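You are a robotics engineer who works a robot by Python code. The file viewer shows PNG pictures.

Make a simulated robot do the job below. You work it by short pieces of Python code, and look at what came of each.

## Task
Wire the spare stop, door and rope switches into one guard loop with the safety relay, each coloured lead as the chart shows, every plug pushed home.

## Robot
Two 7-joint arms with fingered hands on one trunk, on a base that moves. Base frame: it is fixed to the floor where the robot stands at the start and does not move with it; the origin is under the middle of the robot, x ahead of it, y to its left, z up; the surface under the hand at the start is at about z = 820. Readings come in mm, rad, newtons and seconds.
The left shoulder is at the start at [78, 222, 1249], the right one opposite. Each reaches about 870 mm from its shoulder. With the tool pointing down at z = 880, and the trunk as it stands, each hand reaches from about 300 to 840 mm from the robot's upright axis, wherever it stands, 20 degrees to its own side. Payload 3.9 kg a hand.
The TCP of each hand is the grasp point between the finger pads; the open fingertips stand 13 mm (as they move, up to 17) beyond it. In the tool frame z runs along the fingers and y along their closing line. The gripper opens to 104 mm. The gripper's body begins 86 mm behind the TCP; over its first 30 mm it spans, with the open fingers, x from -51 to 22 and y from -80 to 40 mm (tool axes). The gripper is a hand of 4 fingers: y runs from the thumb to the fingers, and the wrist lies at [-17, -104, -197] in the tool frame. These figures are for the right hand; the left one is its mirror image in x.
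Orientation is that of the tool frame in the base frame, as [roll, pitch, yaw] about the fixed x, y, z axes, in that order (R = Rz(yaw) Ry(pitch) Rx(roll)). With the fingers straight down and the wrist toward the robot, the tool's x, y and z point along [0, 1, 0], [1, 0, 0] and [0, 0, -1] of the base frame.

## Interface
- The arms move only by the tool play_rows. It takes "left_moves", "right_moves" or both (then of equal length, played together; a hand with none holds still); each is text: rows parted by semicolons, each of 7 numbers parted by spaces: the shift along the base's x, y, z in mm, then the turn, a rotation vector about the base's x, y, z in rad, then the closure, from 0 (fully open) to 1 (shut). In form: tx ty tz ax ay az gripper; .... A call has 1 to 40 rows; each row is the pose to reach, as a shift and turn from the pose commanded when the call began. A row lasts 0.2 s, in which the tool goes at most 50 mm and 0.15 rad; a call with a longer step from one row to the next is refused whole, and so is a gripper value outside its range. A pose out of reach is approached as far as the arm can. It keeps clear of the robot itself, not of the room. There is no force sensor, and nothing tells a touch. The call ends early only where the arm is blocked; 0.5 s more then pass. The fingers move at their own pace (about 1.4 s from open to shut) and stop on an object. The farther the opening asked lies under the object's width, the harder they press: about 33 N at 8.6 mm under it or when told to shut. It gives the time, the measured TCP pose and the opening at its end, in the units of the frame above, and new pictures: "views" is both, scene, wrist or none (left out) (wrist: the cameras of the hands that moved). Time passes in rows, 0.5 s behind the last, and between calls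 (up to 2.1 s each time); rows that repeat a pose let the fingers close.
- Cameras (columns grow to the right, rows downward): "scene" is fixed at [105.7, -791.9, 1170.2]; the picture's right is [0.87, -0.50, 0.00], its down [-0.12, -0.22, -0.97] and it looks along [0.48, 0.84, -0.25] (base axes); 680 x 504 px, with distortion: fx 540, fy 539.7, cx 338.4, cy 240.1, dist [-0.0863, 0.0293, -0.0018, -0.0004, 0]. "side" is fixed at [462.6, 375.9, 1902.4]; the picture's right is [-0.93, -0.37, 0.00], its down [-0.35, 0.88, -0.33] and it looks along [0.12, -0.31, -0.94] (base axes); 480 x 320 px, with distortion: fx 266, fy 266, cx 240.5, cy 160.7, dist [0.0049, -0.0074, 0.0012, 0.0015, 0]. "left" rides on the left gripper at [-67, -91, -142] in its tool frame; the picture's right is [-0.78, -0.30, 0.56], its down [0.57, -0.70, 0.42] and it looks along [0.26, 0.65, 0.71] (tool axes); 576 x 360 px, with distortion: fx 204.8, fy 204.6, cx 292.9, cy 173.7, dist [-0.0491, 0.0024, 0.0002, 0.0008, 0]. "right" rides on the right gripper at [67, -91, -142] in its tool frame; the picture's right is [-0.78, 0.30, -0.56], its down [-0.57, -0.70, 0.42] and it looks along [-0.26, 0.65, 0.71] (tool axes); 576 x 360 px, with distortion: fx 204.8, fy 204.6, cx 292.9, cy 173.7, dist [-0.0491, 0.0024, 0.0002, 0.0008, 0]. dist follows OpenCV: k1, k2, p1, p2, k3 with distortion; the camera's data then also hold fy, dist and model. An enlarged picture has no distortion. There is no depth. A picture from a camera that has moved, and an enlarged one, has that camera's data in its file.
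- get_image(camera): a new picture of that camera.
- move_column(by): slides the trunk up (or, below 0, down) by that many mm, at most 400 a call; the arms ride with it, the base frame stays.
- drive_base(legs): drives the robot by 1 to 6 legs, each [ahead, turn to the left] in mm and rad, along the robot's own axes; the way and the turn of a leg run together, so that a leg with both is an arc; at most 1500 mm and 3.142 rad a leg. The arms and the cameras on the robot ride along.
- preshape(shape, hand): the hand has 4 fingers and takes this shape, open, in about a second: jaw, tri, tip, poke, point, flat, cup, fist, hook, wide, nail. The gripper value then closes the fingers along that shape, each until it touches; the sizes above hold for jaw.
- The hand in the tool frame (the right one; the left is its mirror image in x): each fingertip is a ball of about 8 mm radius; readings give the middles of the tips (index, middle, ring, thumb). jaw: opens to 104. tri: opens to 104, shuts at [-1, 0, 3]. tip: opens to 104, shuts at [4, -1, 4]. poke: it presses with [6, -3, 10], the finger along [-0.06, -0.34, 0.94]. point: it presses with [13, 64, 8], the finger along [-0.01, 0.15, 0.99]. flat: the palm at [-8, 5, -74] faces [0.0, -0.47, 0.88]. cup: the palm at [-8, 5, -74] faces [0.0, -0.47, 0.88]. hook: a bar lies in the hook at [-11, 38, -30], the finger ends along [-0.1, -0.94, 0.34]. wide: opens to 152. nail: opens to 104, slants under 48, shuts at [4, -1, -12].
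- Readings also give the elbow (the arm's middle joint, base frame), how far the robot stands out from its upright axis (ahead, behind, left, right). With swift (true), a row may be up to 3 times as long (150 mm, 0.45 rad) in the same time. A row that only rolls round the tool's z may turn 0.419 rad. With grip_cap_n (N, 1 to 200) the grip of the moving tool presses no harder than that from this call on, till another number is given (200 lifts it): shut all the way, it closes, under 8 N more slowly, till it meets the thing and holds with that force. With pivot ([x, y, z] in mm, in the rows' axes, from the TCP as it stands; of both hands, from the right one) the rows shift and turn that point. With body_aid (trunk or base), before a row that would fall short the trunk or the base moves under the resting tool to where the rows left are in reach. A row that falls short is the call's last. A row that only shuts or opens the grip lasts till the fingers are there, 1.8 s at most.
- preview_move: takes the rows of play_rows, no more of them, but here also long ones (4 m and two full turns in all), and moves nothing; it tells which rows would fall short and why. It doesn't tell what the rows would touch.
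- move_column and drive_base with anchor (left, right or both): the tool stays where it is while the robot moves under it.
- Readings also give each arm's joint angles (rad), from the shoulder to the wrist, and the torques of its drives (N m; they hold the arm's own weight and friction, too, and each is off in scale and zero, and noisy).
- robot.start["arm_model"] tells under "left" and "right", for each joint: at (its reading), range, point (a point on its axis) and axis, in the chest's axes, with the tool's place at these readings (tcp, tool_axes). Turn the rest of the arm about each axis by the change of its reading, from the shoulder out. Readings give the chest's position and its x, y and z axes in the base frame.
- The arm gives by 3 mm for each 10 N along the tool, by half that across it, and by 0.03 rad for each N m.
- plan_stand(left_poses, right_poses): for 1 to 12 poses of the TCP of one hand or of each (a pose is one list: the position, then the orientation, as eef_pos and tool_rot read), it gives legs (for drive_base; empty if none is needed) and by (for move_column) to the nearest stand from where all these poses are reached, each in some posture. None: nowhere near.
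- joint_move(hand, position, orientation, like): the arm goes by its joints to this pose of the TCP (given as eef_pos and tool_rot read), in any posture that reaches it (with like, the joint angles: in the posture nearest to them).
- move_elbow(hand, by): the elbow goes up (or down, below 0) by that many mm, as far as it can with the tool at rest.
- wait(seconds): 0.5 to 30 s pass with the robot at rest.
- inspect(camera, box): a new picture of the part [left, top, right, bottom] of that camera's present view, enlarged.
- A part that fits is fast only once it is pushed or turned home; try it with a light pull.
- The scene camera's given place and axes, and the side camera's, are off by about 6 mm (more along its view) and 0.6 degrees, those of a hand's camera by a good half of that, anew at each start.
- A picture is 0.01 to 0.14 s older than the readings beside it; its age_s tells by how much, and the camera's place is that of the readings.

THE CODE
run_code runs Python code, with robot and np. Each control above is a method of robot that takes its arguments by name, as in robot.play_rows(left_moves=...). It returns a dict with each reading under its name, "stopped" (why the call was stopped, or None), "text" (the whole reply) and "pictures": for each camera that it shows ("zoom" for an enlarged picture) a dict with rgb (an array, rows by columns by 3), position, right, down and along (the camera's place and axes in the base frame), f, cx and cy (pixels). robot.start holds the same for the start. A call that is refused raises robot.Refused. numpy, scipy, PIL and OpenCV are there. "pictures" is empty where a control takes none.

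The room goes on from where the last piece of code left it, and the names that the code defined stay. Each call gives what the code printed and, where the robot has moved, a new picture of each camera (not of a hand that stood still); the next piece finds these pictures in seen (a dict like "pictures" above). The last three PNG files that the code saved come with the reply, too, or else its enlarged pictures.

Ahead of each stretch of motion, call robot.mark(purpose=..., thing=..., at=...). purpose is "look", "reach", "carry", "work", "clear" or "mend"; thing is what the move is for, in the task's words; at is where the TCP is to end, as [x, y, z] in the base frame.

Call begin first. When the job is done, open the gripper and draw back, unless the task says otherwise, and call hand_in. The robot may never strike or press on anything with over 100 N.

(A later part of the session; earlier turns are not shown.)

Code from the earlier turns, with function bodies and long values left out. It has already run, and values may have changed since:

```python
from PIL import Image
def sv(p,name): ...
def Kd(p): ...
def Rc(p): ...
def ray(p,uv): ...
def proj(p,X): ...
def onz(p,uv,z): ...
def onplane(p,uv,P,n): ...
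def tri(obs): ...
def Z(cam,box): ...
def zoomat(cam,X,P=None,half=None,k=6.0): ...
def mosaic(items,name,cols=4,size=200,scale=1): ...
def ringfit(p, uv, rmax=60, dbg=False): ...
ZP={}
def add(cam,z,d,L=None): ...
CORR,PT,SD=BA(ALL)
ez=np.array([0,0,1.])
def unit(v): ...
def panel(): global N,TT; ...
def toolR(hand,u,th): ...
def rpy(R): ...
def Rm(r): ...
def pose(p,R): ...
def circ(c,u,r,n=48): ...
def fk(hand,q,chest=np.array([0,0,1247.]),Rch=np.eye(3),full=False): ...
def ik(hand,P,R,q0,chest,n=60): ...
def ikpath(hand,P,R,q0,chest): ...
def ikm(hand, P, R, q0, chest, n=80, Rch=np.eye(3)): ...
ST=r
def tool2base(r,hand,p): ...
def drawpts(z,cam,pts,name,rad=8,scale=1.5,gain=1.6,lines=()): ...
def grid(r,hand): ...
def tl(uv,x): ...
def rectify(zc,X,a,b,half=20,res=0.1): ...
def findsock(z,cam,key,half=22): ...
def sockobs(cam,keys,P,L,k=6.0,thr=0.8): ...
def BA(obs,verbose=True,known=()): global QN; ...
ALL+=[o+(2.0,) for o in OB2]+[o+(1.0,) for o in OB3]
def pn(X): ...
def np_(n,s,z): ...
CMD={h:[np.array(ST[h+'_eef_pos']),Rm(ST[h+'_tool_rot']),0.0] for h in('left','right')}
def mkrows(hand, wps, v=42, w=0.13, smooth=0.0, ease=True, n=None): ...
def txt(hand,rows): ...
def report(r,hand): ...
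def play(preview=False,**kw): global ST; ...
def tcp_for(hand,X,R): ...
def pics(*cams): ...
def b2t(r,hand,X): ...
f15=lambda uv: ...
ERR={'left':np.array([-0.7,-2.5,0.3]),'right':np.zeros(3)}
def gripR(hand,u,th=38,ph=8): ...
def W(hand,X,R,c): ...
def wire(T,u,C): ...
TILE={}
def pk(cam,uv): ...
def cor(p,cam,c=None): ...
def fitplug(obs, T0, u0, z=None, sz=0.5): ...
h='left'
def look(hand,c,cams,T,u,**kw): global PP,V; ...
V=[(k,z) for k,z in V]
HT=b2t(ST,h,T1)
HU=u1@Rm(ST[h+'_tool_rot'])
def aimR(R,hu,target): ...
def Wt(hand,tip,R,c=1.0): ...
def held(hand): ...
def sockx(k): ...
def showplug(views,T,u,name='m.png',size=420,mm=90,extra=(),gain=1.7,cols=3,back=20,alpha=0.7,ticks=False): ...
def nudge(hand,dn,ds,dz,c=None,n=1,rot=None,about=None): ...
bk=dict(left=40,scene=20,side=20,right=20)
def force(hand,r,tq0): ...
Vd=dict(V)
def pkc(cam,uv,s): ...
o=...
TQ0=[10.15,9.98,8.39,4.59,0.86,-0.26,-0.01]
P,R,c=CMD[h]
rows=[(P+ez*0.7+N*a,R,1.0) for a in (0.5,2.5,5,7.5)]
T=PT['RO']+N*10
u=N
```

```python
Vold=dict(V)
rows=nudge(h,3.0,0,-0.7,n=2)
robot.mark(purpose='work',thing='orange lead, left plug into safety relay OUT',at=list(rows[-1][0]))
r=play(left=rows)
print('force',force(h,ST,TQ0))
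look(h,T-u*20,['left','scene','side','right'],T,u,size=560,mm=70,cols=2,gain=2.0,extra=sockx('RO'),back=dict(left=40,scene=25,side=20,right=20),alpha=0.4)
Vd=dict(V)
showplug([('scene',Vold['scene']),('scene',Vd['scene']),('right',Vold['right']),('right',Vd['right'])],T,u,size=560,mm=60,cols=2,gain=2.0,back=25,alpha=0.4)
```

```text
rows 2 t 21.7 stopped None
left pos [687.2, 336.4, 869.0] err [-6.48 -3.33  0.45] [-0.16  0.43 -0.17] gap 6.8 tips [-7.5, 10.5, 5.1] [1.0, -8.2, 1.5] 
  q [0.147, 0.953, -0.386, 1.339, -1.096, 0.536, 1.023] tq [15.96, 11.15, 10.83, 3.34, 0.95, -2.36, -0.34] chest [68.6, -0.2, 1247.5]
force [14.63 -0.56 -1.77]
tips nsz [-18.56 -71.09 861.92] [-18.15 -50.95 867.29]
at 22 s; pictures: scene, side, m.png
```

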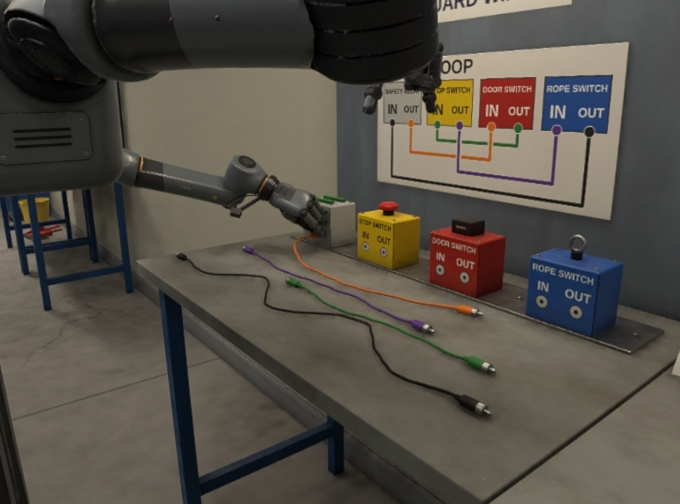

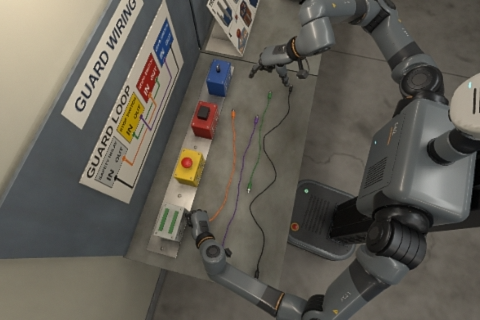

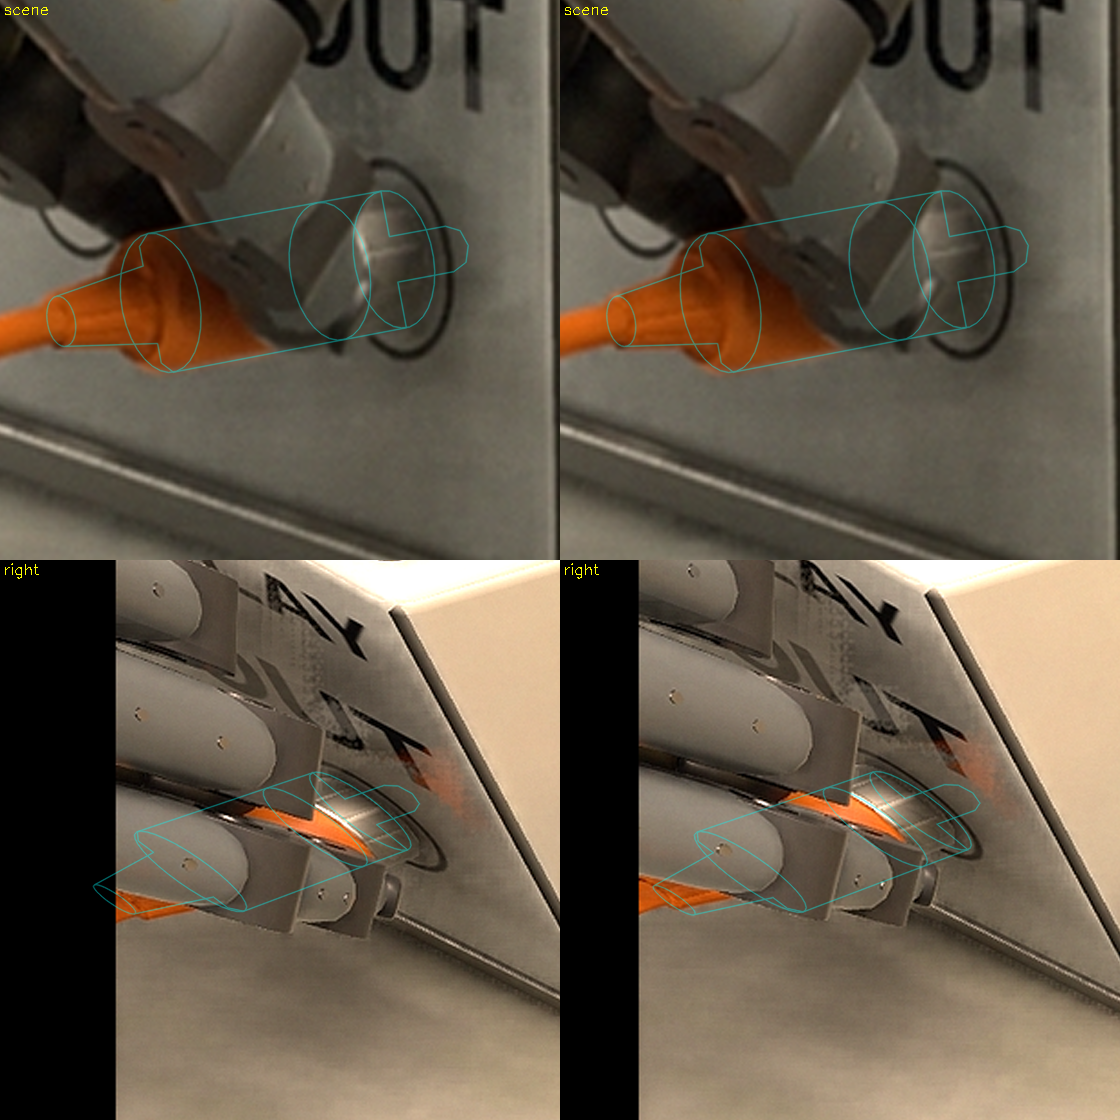

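```python
rows=nudge(h,-10,0,0,n=2)
robot.mark(purpose='work',thing='orange lead, left plug: light pull test',at=list(rows[-1][0]))
r=play(left=rows,grip_cap_n=9)
print('force',force(h,ST,TQ0))
look(h,T-u*20,['left','scene','right'],T,u,size=420,mm=60,cols=3,gain=2.0,back=dict(left=40,scene=25,side=20,right=20),alpha=0.4)
```

```text
rows 2 t 22.6 stopped None
left pos [684.9, 338.5, 868.1] err [ 1.12  0.13 -0.45] [-0.26  0.06 -0.11] gap 6.7 tips [-7.5, 10.5, 5.1] [1.3, -8.5, 1.9] 
  q [0.122, 0.958, -0.375, 1.363, -1.094, 0.52, 1.019] tq [9.32, 9.64, 7.22, 3.59, 0.72, 0.2, 0.04] chest [69.9, -1.1, 1248.3]
force [-1.18 -0.19 -1.69]
tips nsz [-20.49 -68.72 861.05] [-19.71 -48.19 866.22]
at 23 s; pictures: scene, side, m.png
```

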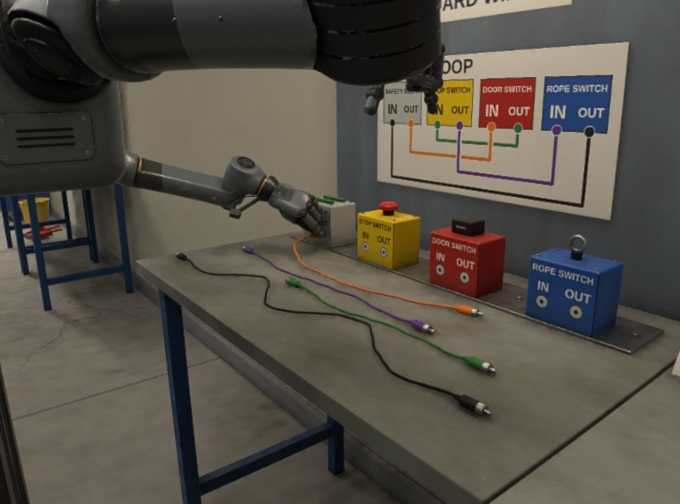

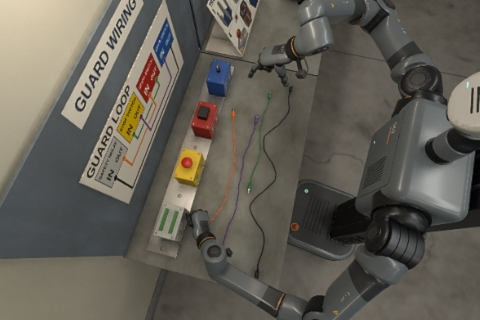

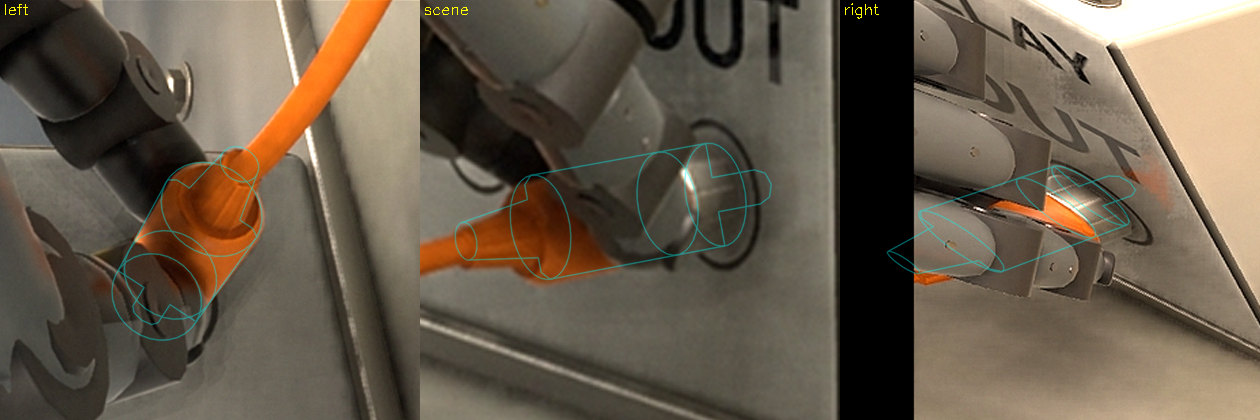

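```python
Vold=dict(V)
rows=nudge(h,-2.3,0,0.7,n=1)
r=play(left=rows)
print('force',force(h,ST,TQ0))
look(h,T-u*20,['scene','right'],T,u);Vd=dict(V)
showplug([('scene',Vold['scene']),('scene',Vd['scene']),('right',Vold['right']),('right',Vd['right'])],T,u,size=480,mm=60,cols=2,gain=2.0,back=25,alpha=0.4)
```

```text
rows 1 t 23.3 stopped None
left pos [683.4, 338.0, 869.1] err [ 1.9  -0.05 -0.15] [-0.12  0.06  0.06] gap 5.5 tips [-7.5, 10.5, 5.1] [2.0, -7.8, 2.1] 
  q [0.117, 0.96, -0.374, 1.37, -1.094, 0.517, 1.018] tq [8.71, 9.58, 5.98, 4.49, 0.55, 0.65, 0.23] chest [71.5, -0.6, 1247.1]
force [-3.58 -1.05 -1.72]
tips nsz [-22.01 -68.99 862.02] [-20.52 -48.99 867.66]
at 23 s; pictures: scene, side, m.png
```

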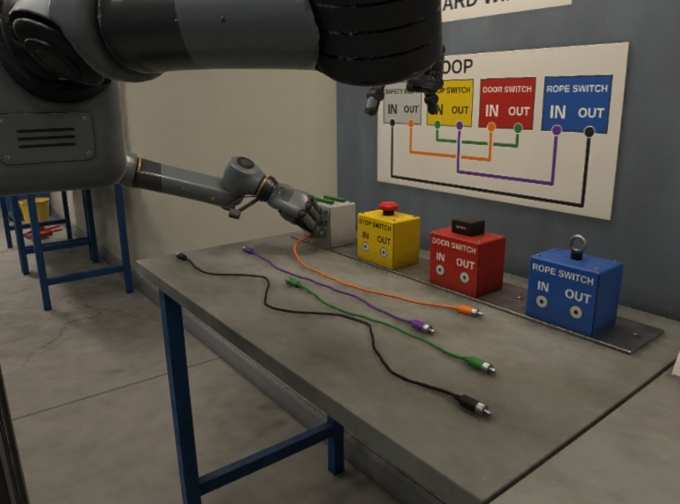

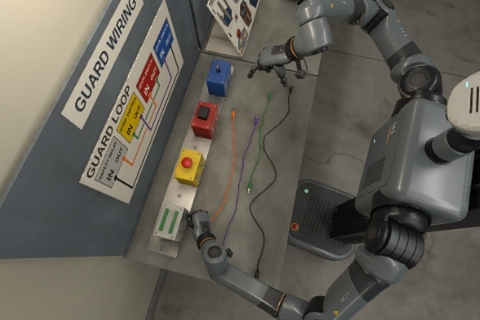

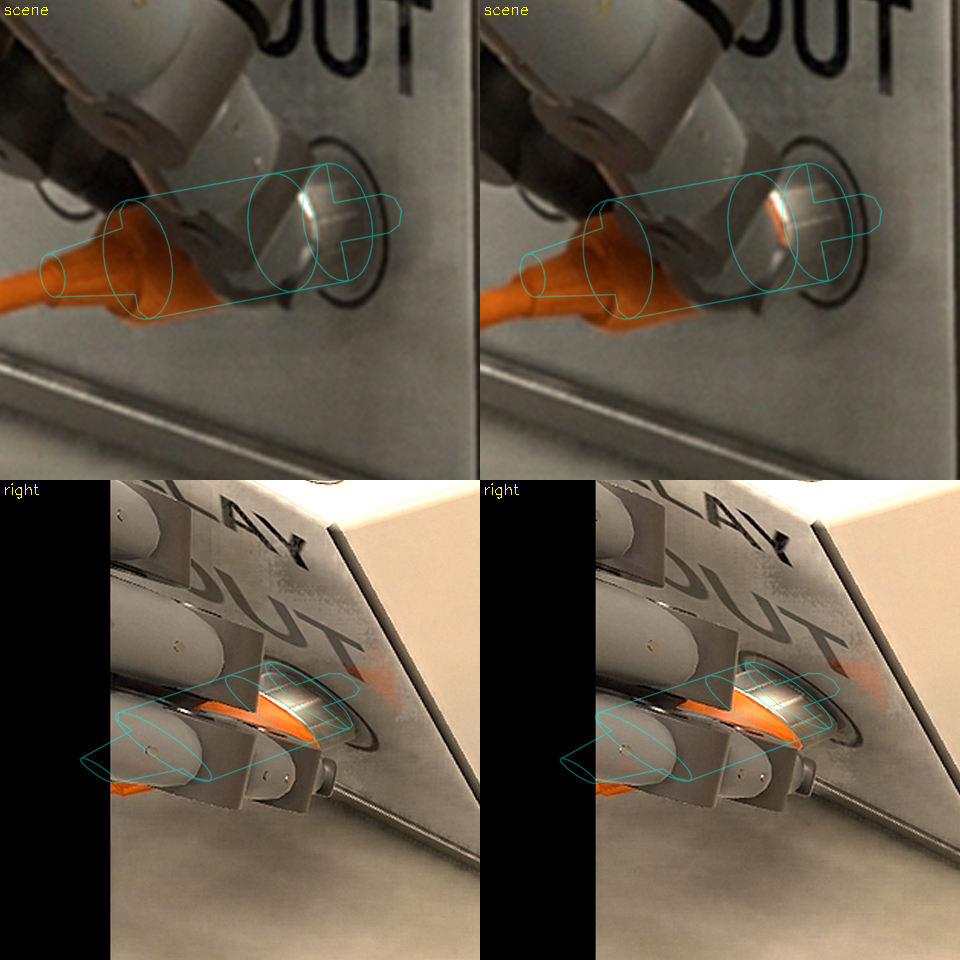

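```python
PA=pics('scene','side','right')
T=PT['pLT'];u=unit(T-PT['pLE']);print(pn(T),u)
V=[('scene',zoomat('scene',T,PA)),('side',zoomat('side',T,PA)),('side',ZP['side','pL']),('left',Z('left',[430,100,576,250]))]
V=V[:3]
showplug(V,T,u,size=420,mm=90)
```

```text
[-162.41   52.67  828.67] [-0.17  0.99  0.  ]
at 23 s; pictures: m.png
```

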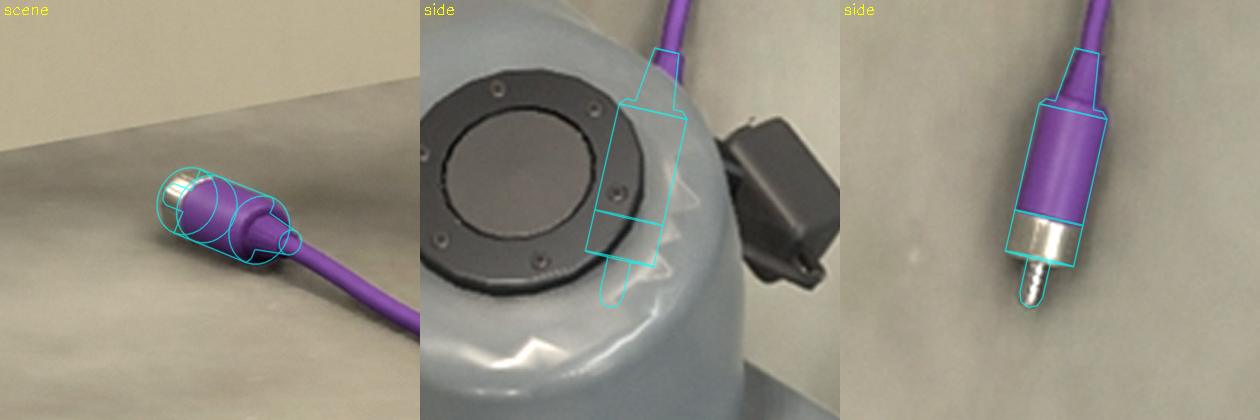

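```python
def chain(hand,rows,wps,**kw):
    s=CMD[hand]
    if rows: CMD[hand]=list(rows[-1])
    try: out=rows+mkrows(hand,wps,**kw)
    finally: CMD[hand]=s
    return out
OPEN=0.73;GZ=829.0
def release(hand):
    P,R,c=CMD[hand];p=P+N*2
    return [(p,R,1.0),(p,R,OPEN)]
def approach(hand,T,u,th=42,ph=13,gz=None):
    G=T-unit(u)*33.5;G[2]=gz or GZ;R=gripR(hand,u,th,ph);w=W(hand,G,R,OPEN);return w
h='left';P,R,c=CMD[h];ERR['left']=np.array([1.2,0.0,0.2])
w=approach(h,T,u)
robot.mark(purpose='clear',thing='orange lead, left plug',at=list(P-N*30+ez*30))
rows=release(h)+[(P-N*8+ez*9,R,OPEN)]
rows=chain(h,rows,[(P-N*35+ez*35,R,OPEN),(w[0]+ez*45,w[1],OPEN)],smooth=0.8,ease=False)
rows+=[(w[0]+ez*22,w[1],OPEN)]
play(preview=True,left=rows+[w])
```

```text
19 rows every row is in reach
left fingertips at the last pose, as now bent (base frame): [[547.0, 397.0, 826.0], [536.0, 365.0, 882.0], [527.0, 372.0, 899.0], [526.0, 396.0, 831.0]]
at 23 s; pictures: scene, side
```

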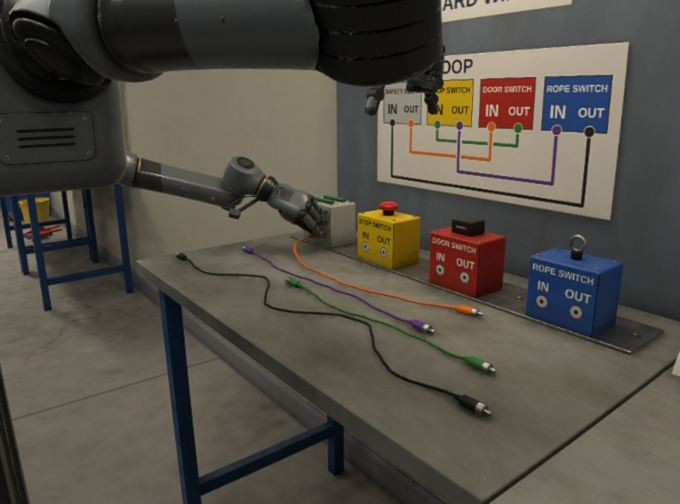

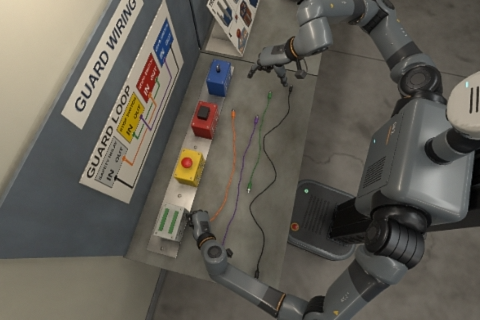

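```python
rows=release(h)+[(P-N*10+ez*11,R,OPEN),(P-N*28+ez*28,R,OPEN)]
r=play(left=rows)
robot.mark(purpose='reach',thing='purple lead, left plug',at=list(w[0]))
rows=chain(h,[],[(w[0]+ez*45,w[1],OPEN)],ease=False)+[(w[0]+ez*22,w[1],OPEN),(w[0]+ez*8,w[1],OPEN),(w[0]+ez*2,w[1],OPEN)]
r=play(left=rows)
look(h,T-u*30,['left','scene','side'],T,u,size=420,mm=70,gain=2.0,name='a.png')
def home(keys,cams=('scene','side','right'),name='b.png',mm=70,size=400):
    Pq=pics(*cams);ims=[]
    for k in keys:
        vs=[(c,zoomat(c,PT[k]-N*15,{c:cor(Pq[c],c)})) for c in cams]
        showplug(vs,PT[k]+N*10,N,name='tmp.png',size=size,mm=mm,cols=len(cams),back=28,alpha=0.35,gain=1.9);ims.append(np.array(Image.open('tmp.png')))
    import os;os.remove('tmp.png')
    Image.fromarray(np.vstack(ims)).save(name)
tile_keep=dict(TILE);home(['RO']);TILE.update(tile_keep)
```

```text
rows 4 t 25.7 stopped None
left pos [653.5, 334.1, 897.3] err [-0.26 -0.12  0.05] [ 0.03 -0.05  0.08] gap 28.6 tips [-8.9, 21.0, 3.5] [-0.1, -22.8, 3.0] 
  q [0.012, 1.077, -0.335, 1.548, -1.1, 0.469, 1.119] tq [9.96, 10.11, 8.69, 3.71, 0.96, -0.2, -0.02] chest [71.4, -0.5, 1247.1]
rows 16 t 29.5 stopped None
left pos [534.0, 395.7, 834.6] err [ 0.24  0.19 -0.21] [ 0.19 -0.14  0.16] gap 28.7 tips [-8.9, 21.0, 3.5] [1.1, -22.8, 2.3] 
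  q [0.459, 1.178, -1.299, 1.944, -0.033, -1.627, 1.429] tq [8.41, 6.54, 5.44, 2.63, -0.63, 0.08, 0.14] chest [69.4, -0.7, 1246.9]
tips nsz [-139.58   20.73  829.42] [-184.45   18.29  830.11]
at 30 s; pictures: scene, left, side, a.png, b.png
```

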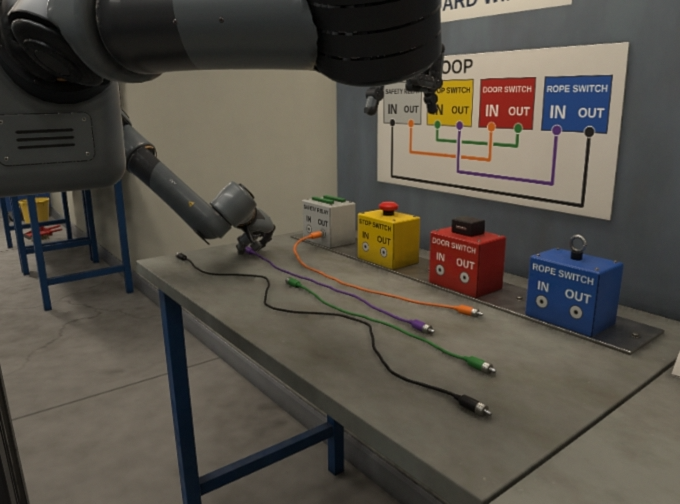

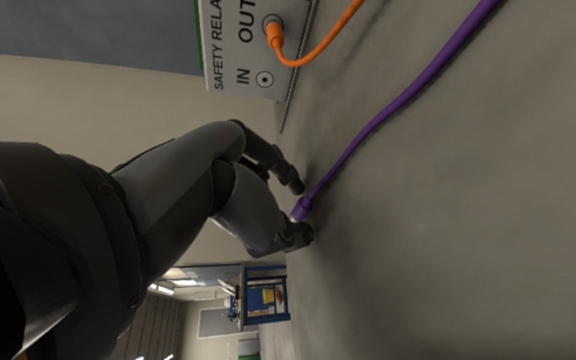

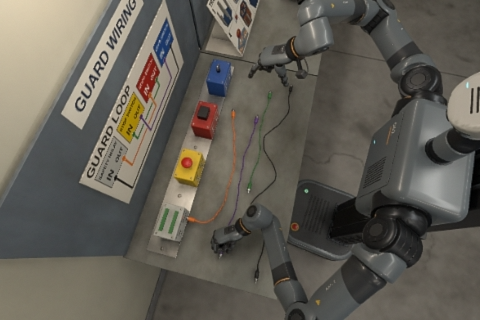

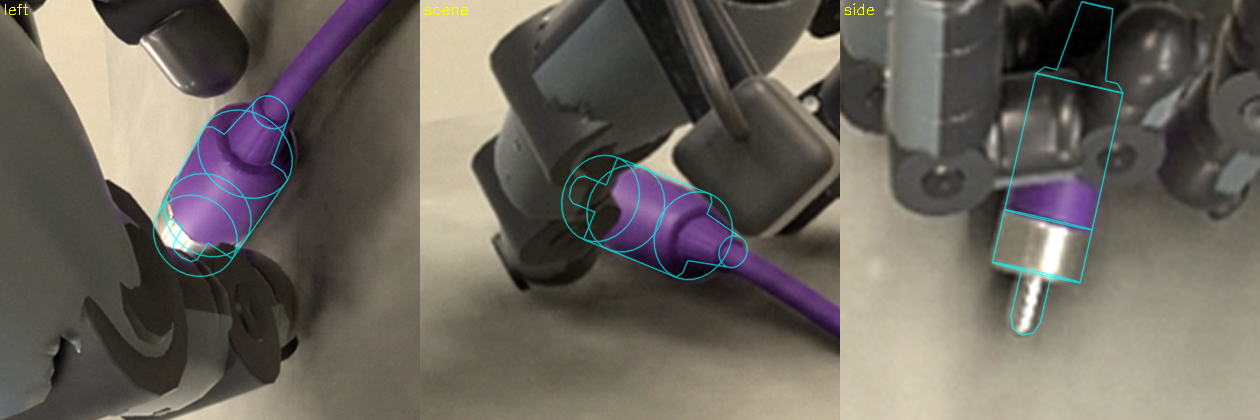

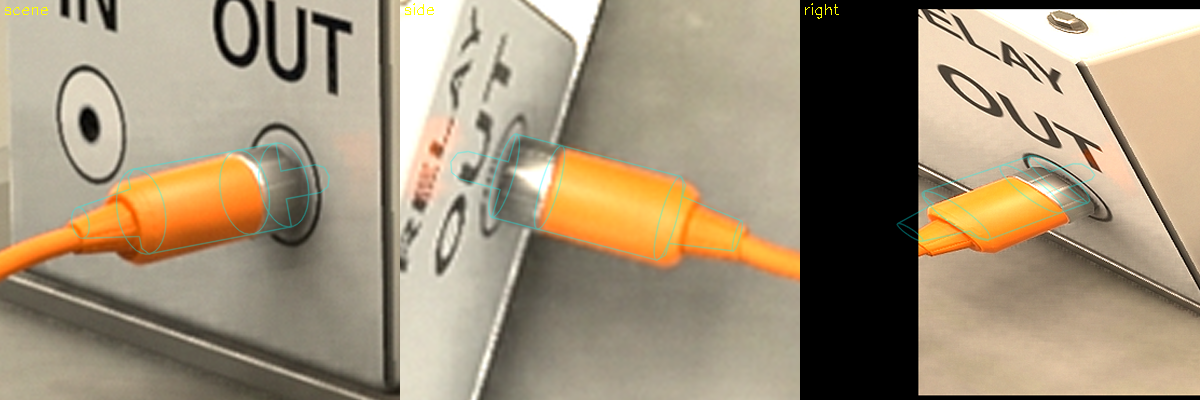

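```python
HT0={'left':np.array([20.03,8.73,27.72])};HU0={'left':HU.copy()}
P,R,c=CMD[h];p=P-ez*1.7
r=play(left=[(p,R,OPEN),(p,R,1.0)],grip_cap_n=8)
print('nominal',b2t(ST,h,T),u@Rm(ST[h+'_tool_rot']),HT,HU)
look(h,T-u*30,['left','scene','side'],T,u,size=420,mm=70,gain=2.0,name='a.png')
```

```text
rows 2 t 30.4 stopped None
left pos [535.1, 395.4, 835.4] err [ 1.34 -0.11  2.29] [ 0.47 -0.43  0.05] gap 14.7 tips [-7.6, 17.3, 4.5] [0.6, -15.5, 3.3] 
  q [0.461, 1.175, -1.299, 1.939, -0.042, -1.628, 1.433] tq [5.76, 5.29, 3.24, 2.99, 0.53, 0.3, 0.03] chest [69.7, -0.4, 1246.8]
nominal [19.13  4.03 26.96] [0.72 0.17 0.67] [20.03  8.73 27.72] [0.72 0.18 0.67]
tips nsz [-142.43   21.13  829.87] [-176.21   19.66  830.87]
at 30 s; pictures: scene, left, side, a.png
```

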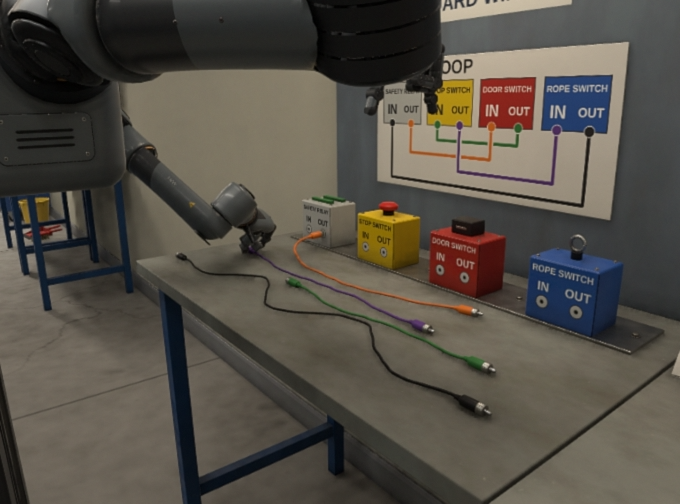

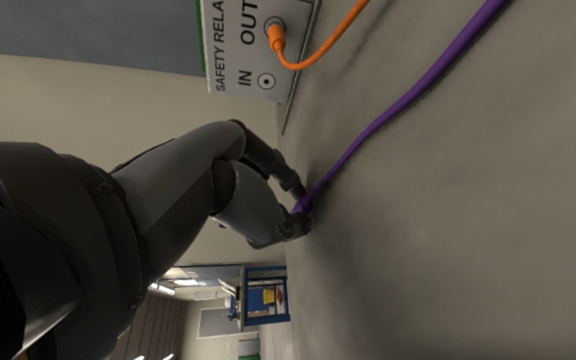

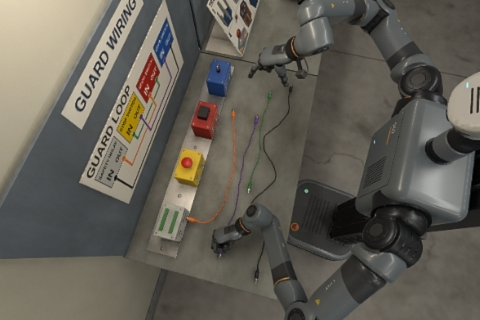

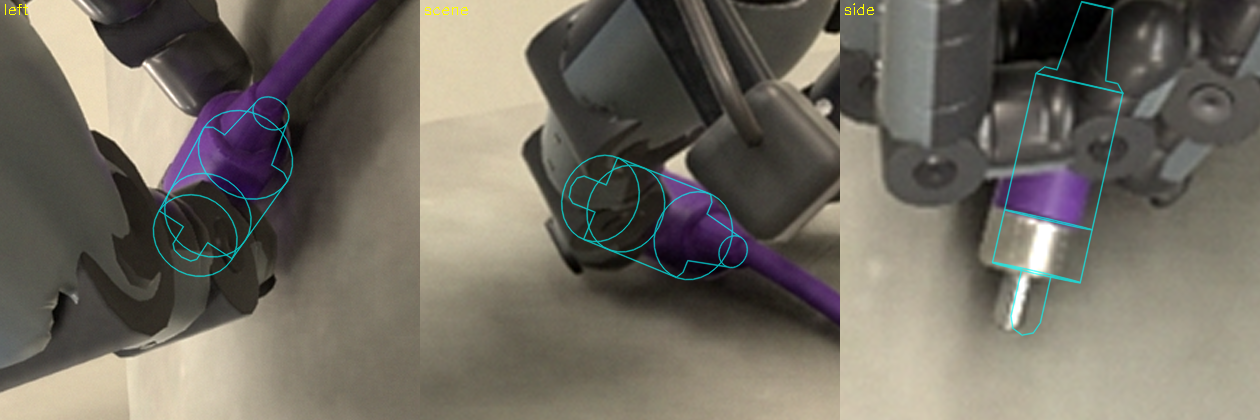

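```python
HT=np.array([19.5,6.5,27.5]);HU=unit([0.72,0.175,0.67])
def Rdir(hand,deg,th=42): 
    d=unit(N*np.cos(np.radians(deg))+TT*np.sin(np.radians(deg)));return aimR(gripR(hand,d,th,13),HU,d)
def Wp(hand,n,s,z,deg,th=42): # pinch point waypoint
    R=Rdir(hand,deg,th);return Wt(hand,np_(n,s,z)+R@HU*33.5,R)
P,R,c=CMD[h];ERR['left']=np.array([0.8,-0.2,-0.3])
sS=pn(PT['SO'])[1]
lift=[(P+ez*8,R,1.0),(P+ez*22,R,1.0)]
rows=chain(h,lift,[Wp(h,-140,-10,900,75),Wp(h,-95,-140,915,40),Wp(h,-75,sS+15,880,5),Wt(h,PT['SO']-N*22,Rdir(h,0)),Wt(h,PT['SO']-N*8,Rdir(h,0))],smooth=0.9,v=35)
play(preview=True,left=rows)
robot.mark(purpose='carry',thing='purple lead, left plug to stop switch OUT',at=list(rows[-1][0]))
r=play(left=rows);TQ0=ST[h+'_joint torques']
T=PT['SO']-N*8;u=N
bk=dict(left=40,scene=5,side=5,right=5)
look(h,T-u*10,['left','scene','side','right'],T,u,size=560,mm=56,cols=2,gain=1.7,extra=sockx('SO'),back=bk,alpha=0.4)
```

```text
17 rows every row is in reach
left fingertips at the last pose, as now bent (base frame): [[697.0, 101.0, 861.0], [670.0, 119.0, 909.0], [677.0, 128.0, 927.0], [692.0, 131.0, 864.0]]
rows 17 t 34.4 stopped None
left pos [696.1, 117.4, 867.7] err [ 2.84  0.37 -0.35] [0.21 0.18 0.26] gap 7.1 tips [-8.1, 11.3, 5.5] [-0.1, -13.2, 2.6] 
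  q [0.771, 1.009, -1.391, 1.644, -0.403, -0.26, 0.829] tq [13.97, 6.29, 8.92, 2.95, -0.31, -0.11, 0.06] chest [70.6, -0.7, 1247.7]
tips nsz [ -39.68 -290.13  859.98] [ -40.26 -264.48  863.77]
at 35 s; pictures: scene, left, side, m.png
```

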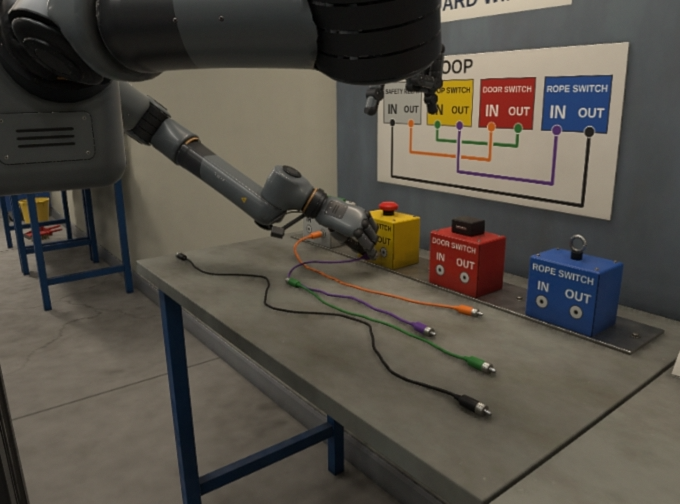

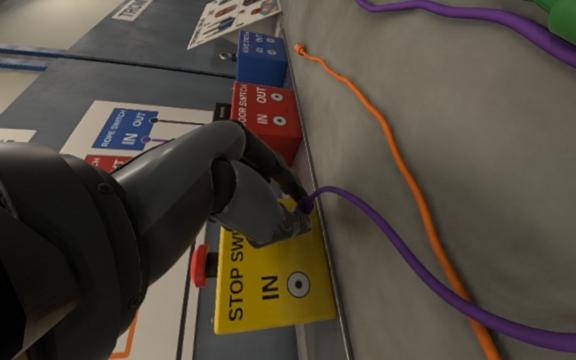

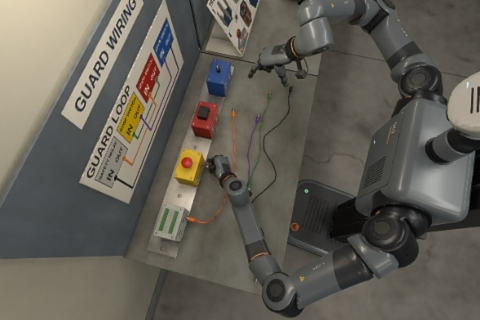

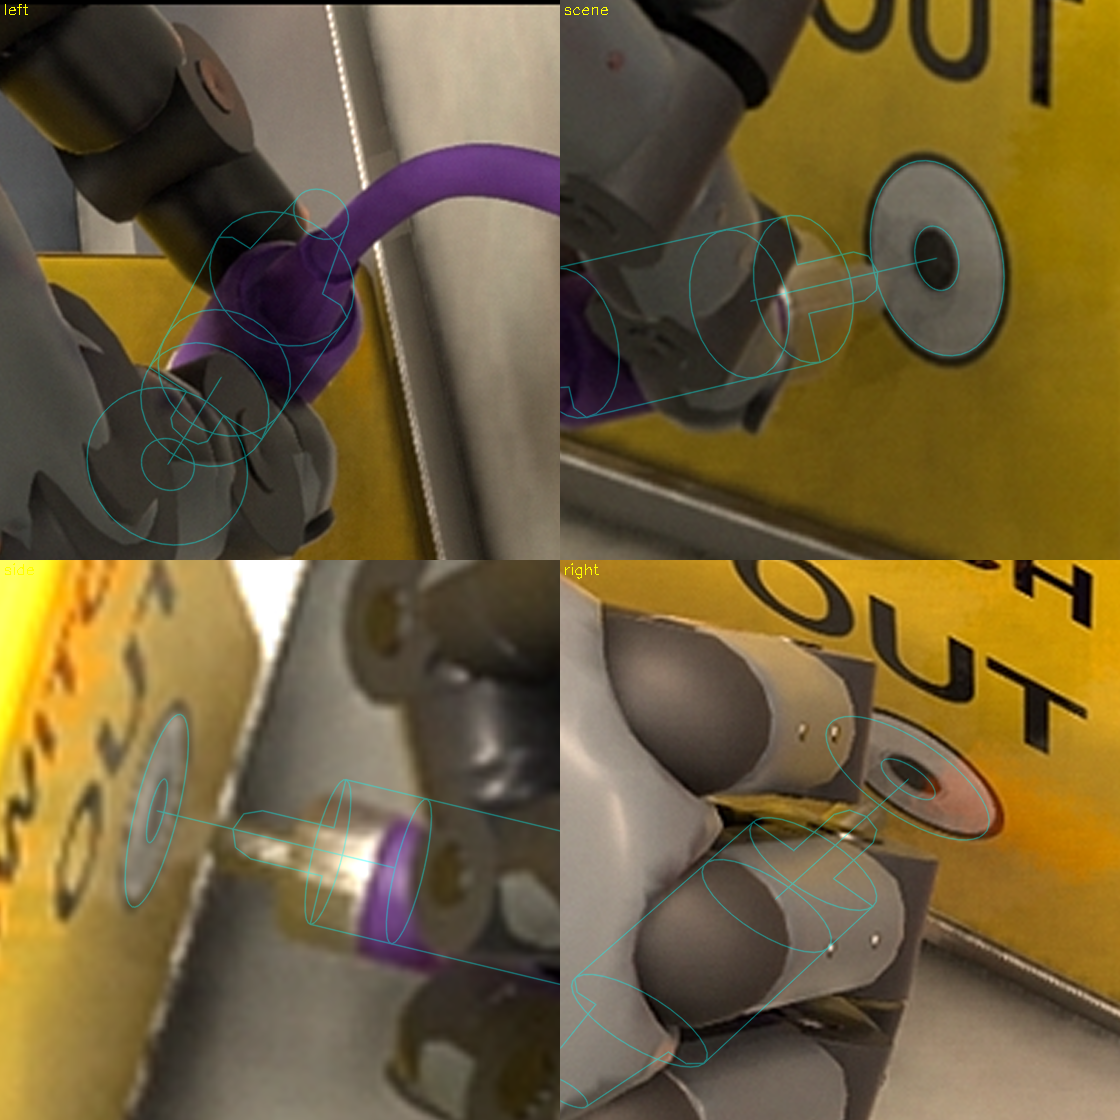

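```python
it=sockobs('left',['SI','DI','DO'],PP,ALL,k=4);BA(ALL,False)
Vd=dict(V)
o=[pkc('side',(236,851),51.5),pkc('side',(376,888),35.5),pkc('scene',(863,292),51.5),pkc('left',(329,260),0.5),pkc('left',(297,298),12)]
T,u=fitplug(o,T,u);print(pn(T)-pn(PT['SO']),np.degrees(u@TT),np.degrees(u[2]))
showplug(V[:3],T,u,size=480,mm=56,cols=3,gain=2.0,extra=sockx('SO'),back=dict(left=40,scene=15,side=8),alpha=0.4)
```

```text
left SI 0.96 [ 0.26 -1.05]
left DI 0.97 [ 0.6  -1.29]
left DO 0.97 [ 0.7 -1.4]
fit res mm [0.37, 0.68, 0.3, 0.58, 0.75]
[-5.61  1.44 -2.53] -1.7676740050146473 -1.3677171837105828
at 36 s; pictures: m.png
```

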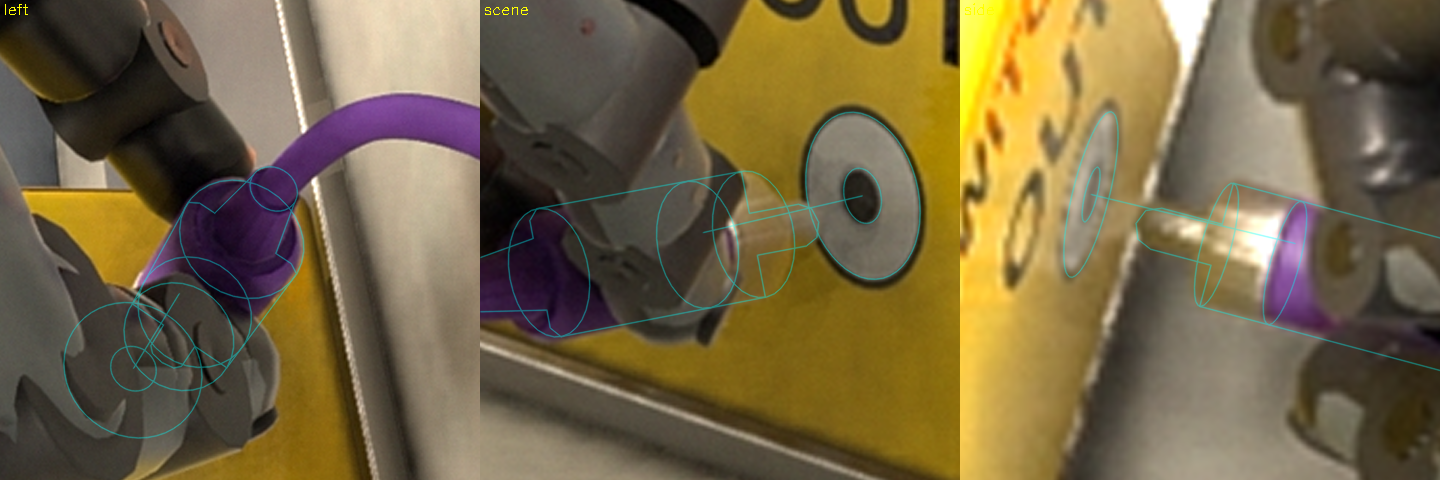

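```python
def start_in(hand,key,T,u,depth=3.0,rotf=(0.8,0.5)):
    d=pn(T)-pn(PT[key]);rot=ez*(-(u@TT))*rotf[0]+TT*(u[2])*rotf[1]
    P,R,c=CMD[hand];about=T-ERR[hand]
    r1=nudge(hand,max(0,-3.5-d[0]),-d[1],-d[2],rot=rot,about=about)[-1]
    n0=max(d[0],-3.5)
    return [r1,(r1[0]+N*(-0.5-n0),r1[1],1.0),(r1[0]+N*(depth-n0),r1[1],1.0)]
rows=start_in(h,'SO',T,u)
robot.mark(purpose='work',thing='purple lead, left plug into stop switch OUT',at=list(rows[-1][0]+N*9))
r=play(left=rows);print('force',force(h,ST,TQ0))
T=PT['SO']+N*3;u=N
look(h,T-u*10,['left','scene','side'],T,u,size=480,mm=56,cols=3,gain=2.0,extra=sockx('SO'),back=dict(left=40,scene=15,side=8),alpha=0.4)
```

```text
rows 3 t 37.0 stopped None
left pos [703.0, 113.8, 870.7] err [ 1.   -2.09  0.55] [ 0.1  -0.17  0.15] gap 6.3 tips [-8.1, 11.3, 5.5] [0.0, -14.0, 2.9] 
  q [0.773, 0.988, -1.384, 1.634, -0.405, -0.291, 0.829] tq [15.05, 5.98, 8.31, 2.85, -0.19, 0.05, 0.01] chest [70.8, -0.6, 1247.7]
force [ 1.62 -1.59 -1.09]
tips nsz [ -32.77 -294.59  863.02] [ -33.89 -268.14  866.44]
at 37 s; pictures: scene, left, side, m.png
```

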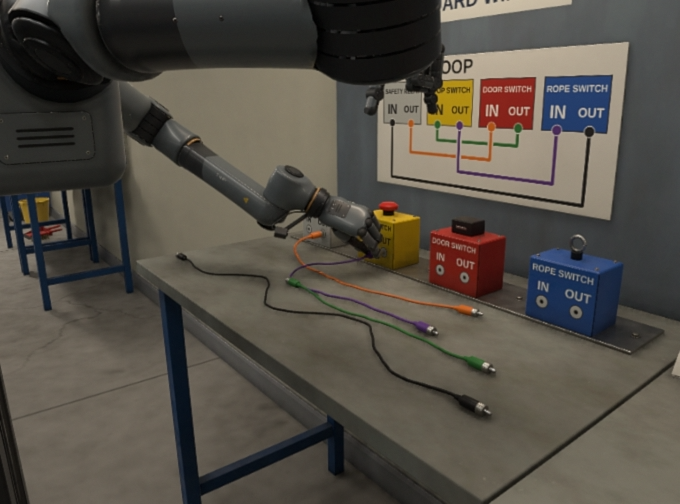

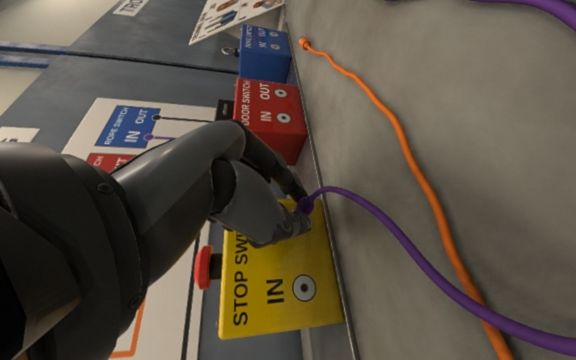

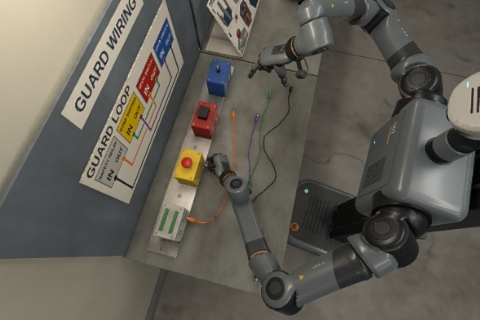

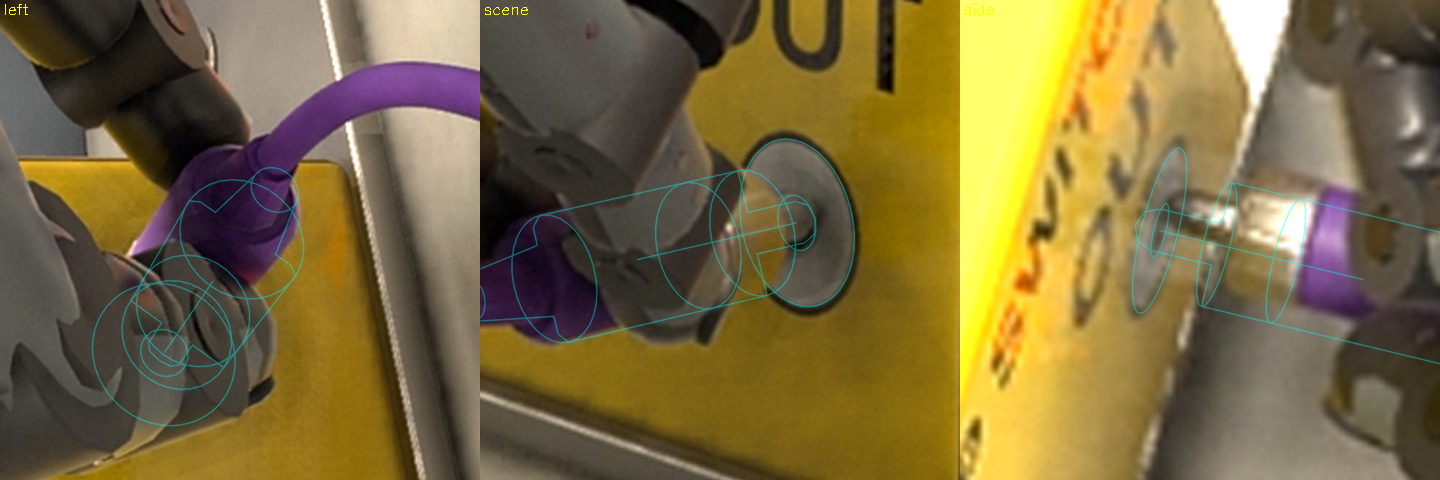

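```python
it=sockobs('left',['SI','DI','DO'],PP,ALL,k=4);BA(ALL,False)
Vd=dict(V)
o=[pkc('side',(1312,243),35.5),pkc('side',(1205,216),47),pkc('scene',(797,224),51.5),pkc('left',(268,155),0.5),pkc('left',(241,197),12),pkc('scene',(540,280),12)]
T,u=fitplug(o,T,u);print(pn(T)-pn(PT['SO']),np.degrees(u@TT),np.degrees(u[2]))
showplug(V[:3],T,u,size=480,mm=56,cols=3,gain=2.0,extra=sockx('SO'),back=dict(left=40,scene=15,side=8),alpha=0.4)
ch=np.array([70.3,0,1247.4])
a=fk(h,[0.771, 1.009, -1.391, 1.644, -0.403, -0.26, 0.829],ch)[0];b=fk(h,ST[h+'_joint angles'],ch)[0];print((b-a)@N,(b-a)@TT,(b-a)[2])
```

```text
left SI 0.97 [ 1.23 -0.28]
left DI 0.97 [ 1.34 -0.2 ]
left DO 0.97 [ 1.46 -0.22]
fit res mm [0.48, 1.22, 0.49, 0.04, 0.39, 0.42]
[ 0.83 -2.62  0.93] -0.7118749229011515 0.3483205097157583
5.812625076077311 -4.64997554230948 3.0996588297888366
at 37 s; pictures: m.png
```

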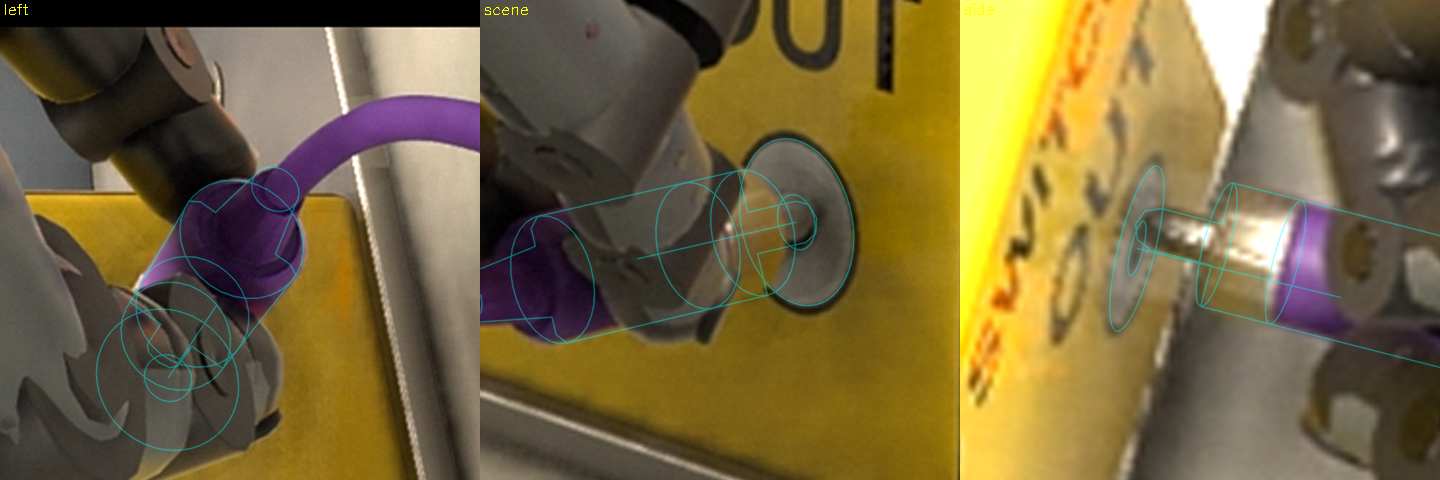

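```python
Vold=dict(V);old=PP['left']
look(h,T-u*10,['left','scene','side'],T,u,size=480,mm=56,cols=3,gain=2.0,extra=sockx('SO'),back=dict(left=40,scene=15,side=8),alpha=0.4)
print(old['position'],PP['left']['position'])
```

```text
tips nsz [ -32.65 -294.59  863.02] [ -33.77 -268.14  866.44]
[532.1 158.3 916.1] [532.1 158.3 916.1]
at 37 s; pictures: m.png
```

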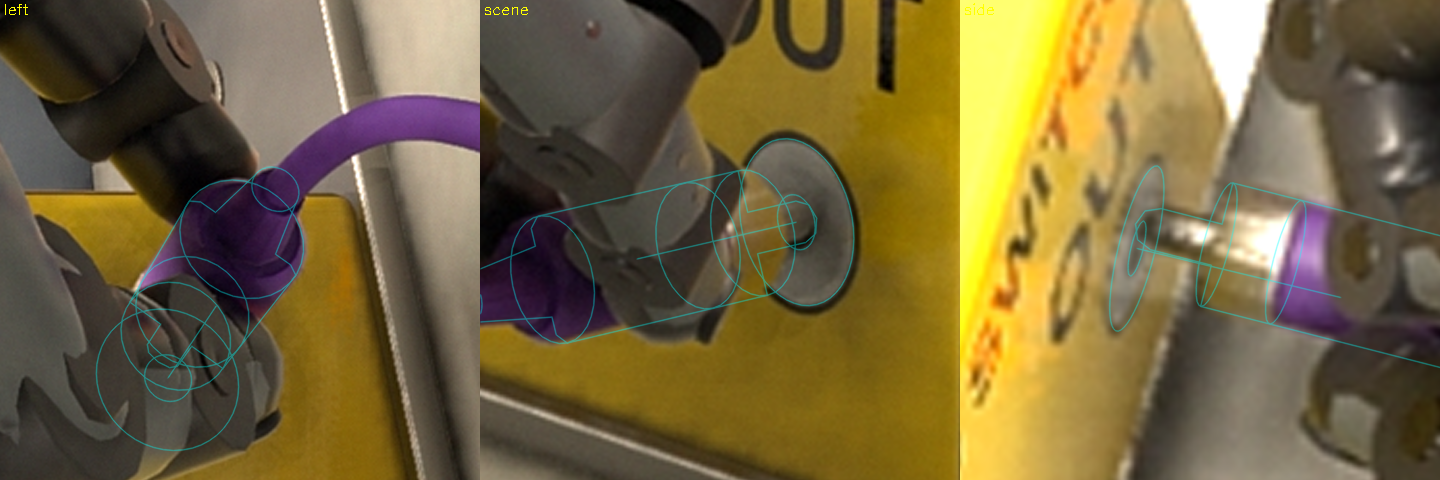

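```python
P,R,c=CMD[h]
p=P+TT*2.7-ez*0.8
rows=[(p-N*1.0,R,1.0),(p+N*1.5,R,1.0)]
r=play(left=rows);print('force',force(h,ST,TQ0))
a=b;b=fk(h,ST[h+'_joint angles'],ch)[0];print((b-a)@N,(b-a)@TT,(b-a)[2])
T=PT['SO']+N*4;u=N
look(h,T-u*10,['left','scene','side'],T,u,size=480,mm=56,cols=3,gain=2.0,extra=sockx('SO'),back=dict(left=40,scene=15,side=8),alpha=0.4)
```

```text
rows 2 t 37.9 stopped None
left pos [704.2, 118.9, 869.5] err [1.08 0.13 0.15] [ 0.1  -0.17  0.03] gap 6.3 tips [-8.1, 11.3, 5.5] [0.0, -14.0, 2.9] 
  q [0.766, 0.991, -1.375, 1.625, -0.408, -0.278, 0.829] tq [15.31, 6.94, 9.3, 2.11, -0.2, -0.44, -0.01] chest [70.3, -0.8, 1247.7]
force [ 2.95 -0.32 -0.34]
2.4427733161057548 4.2824696780987885 -0.9679909045471504
tips nsz [ -30.79 -289.7   861.82] [ -31.86 -263.25  865.24]
at 38 s; pictures: scene, left, side, m.png
```

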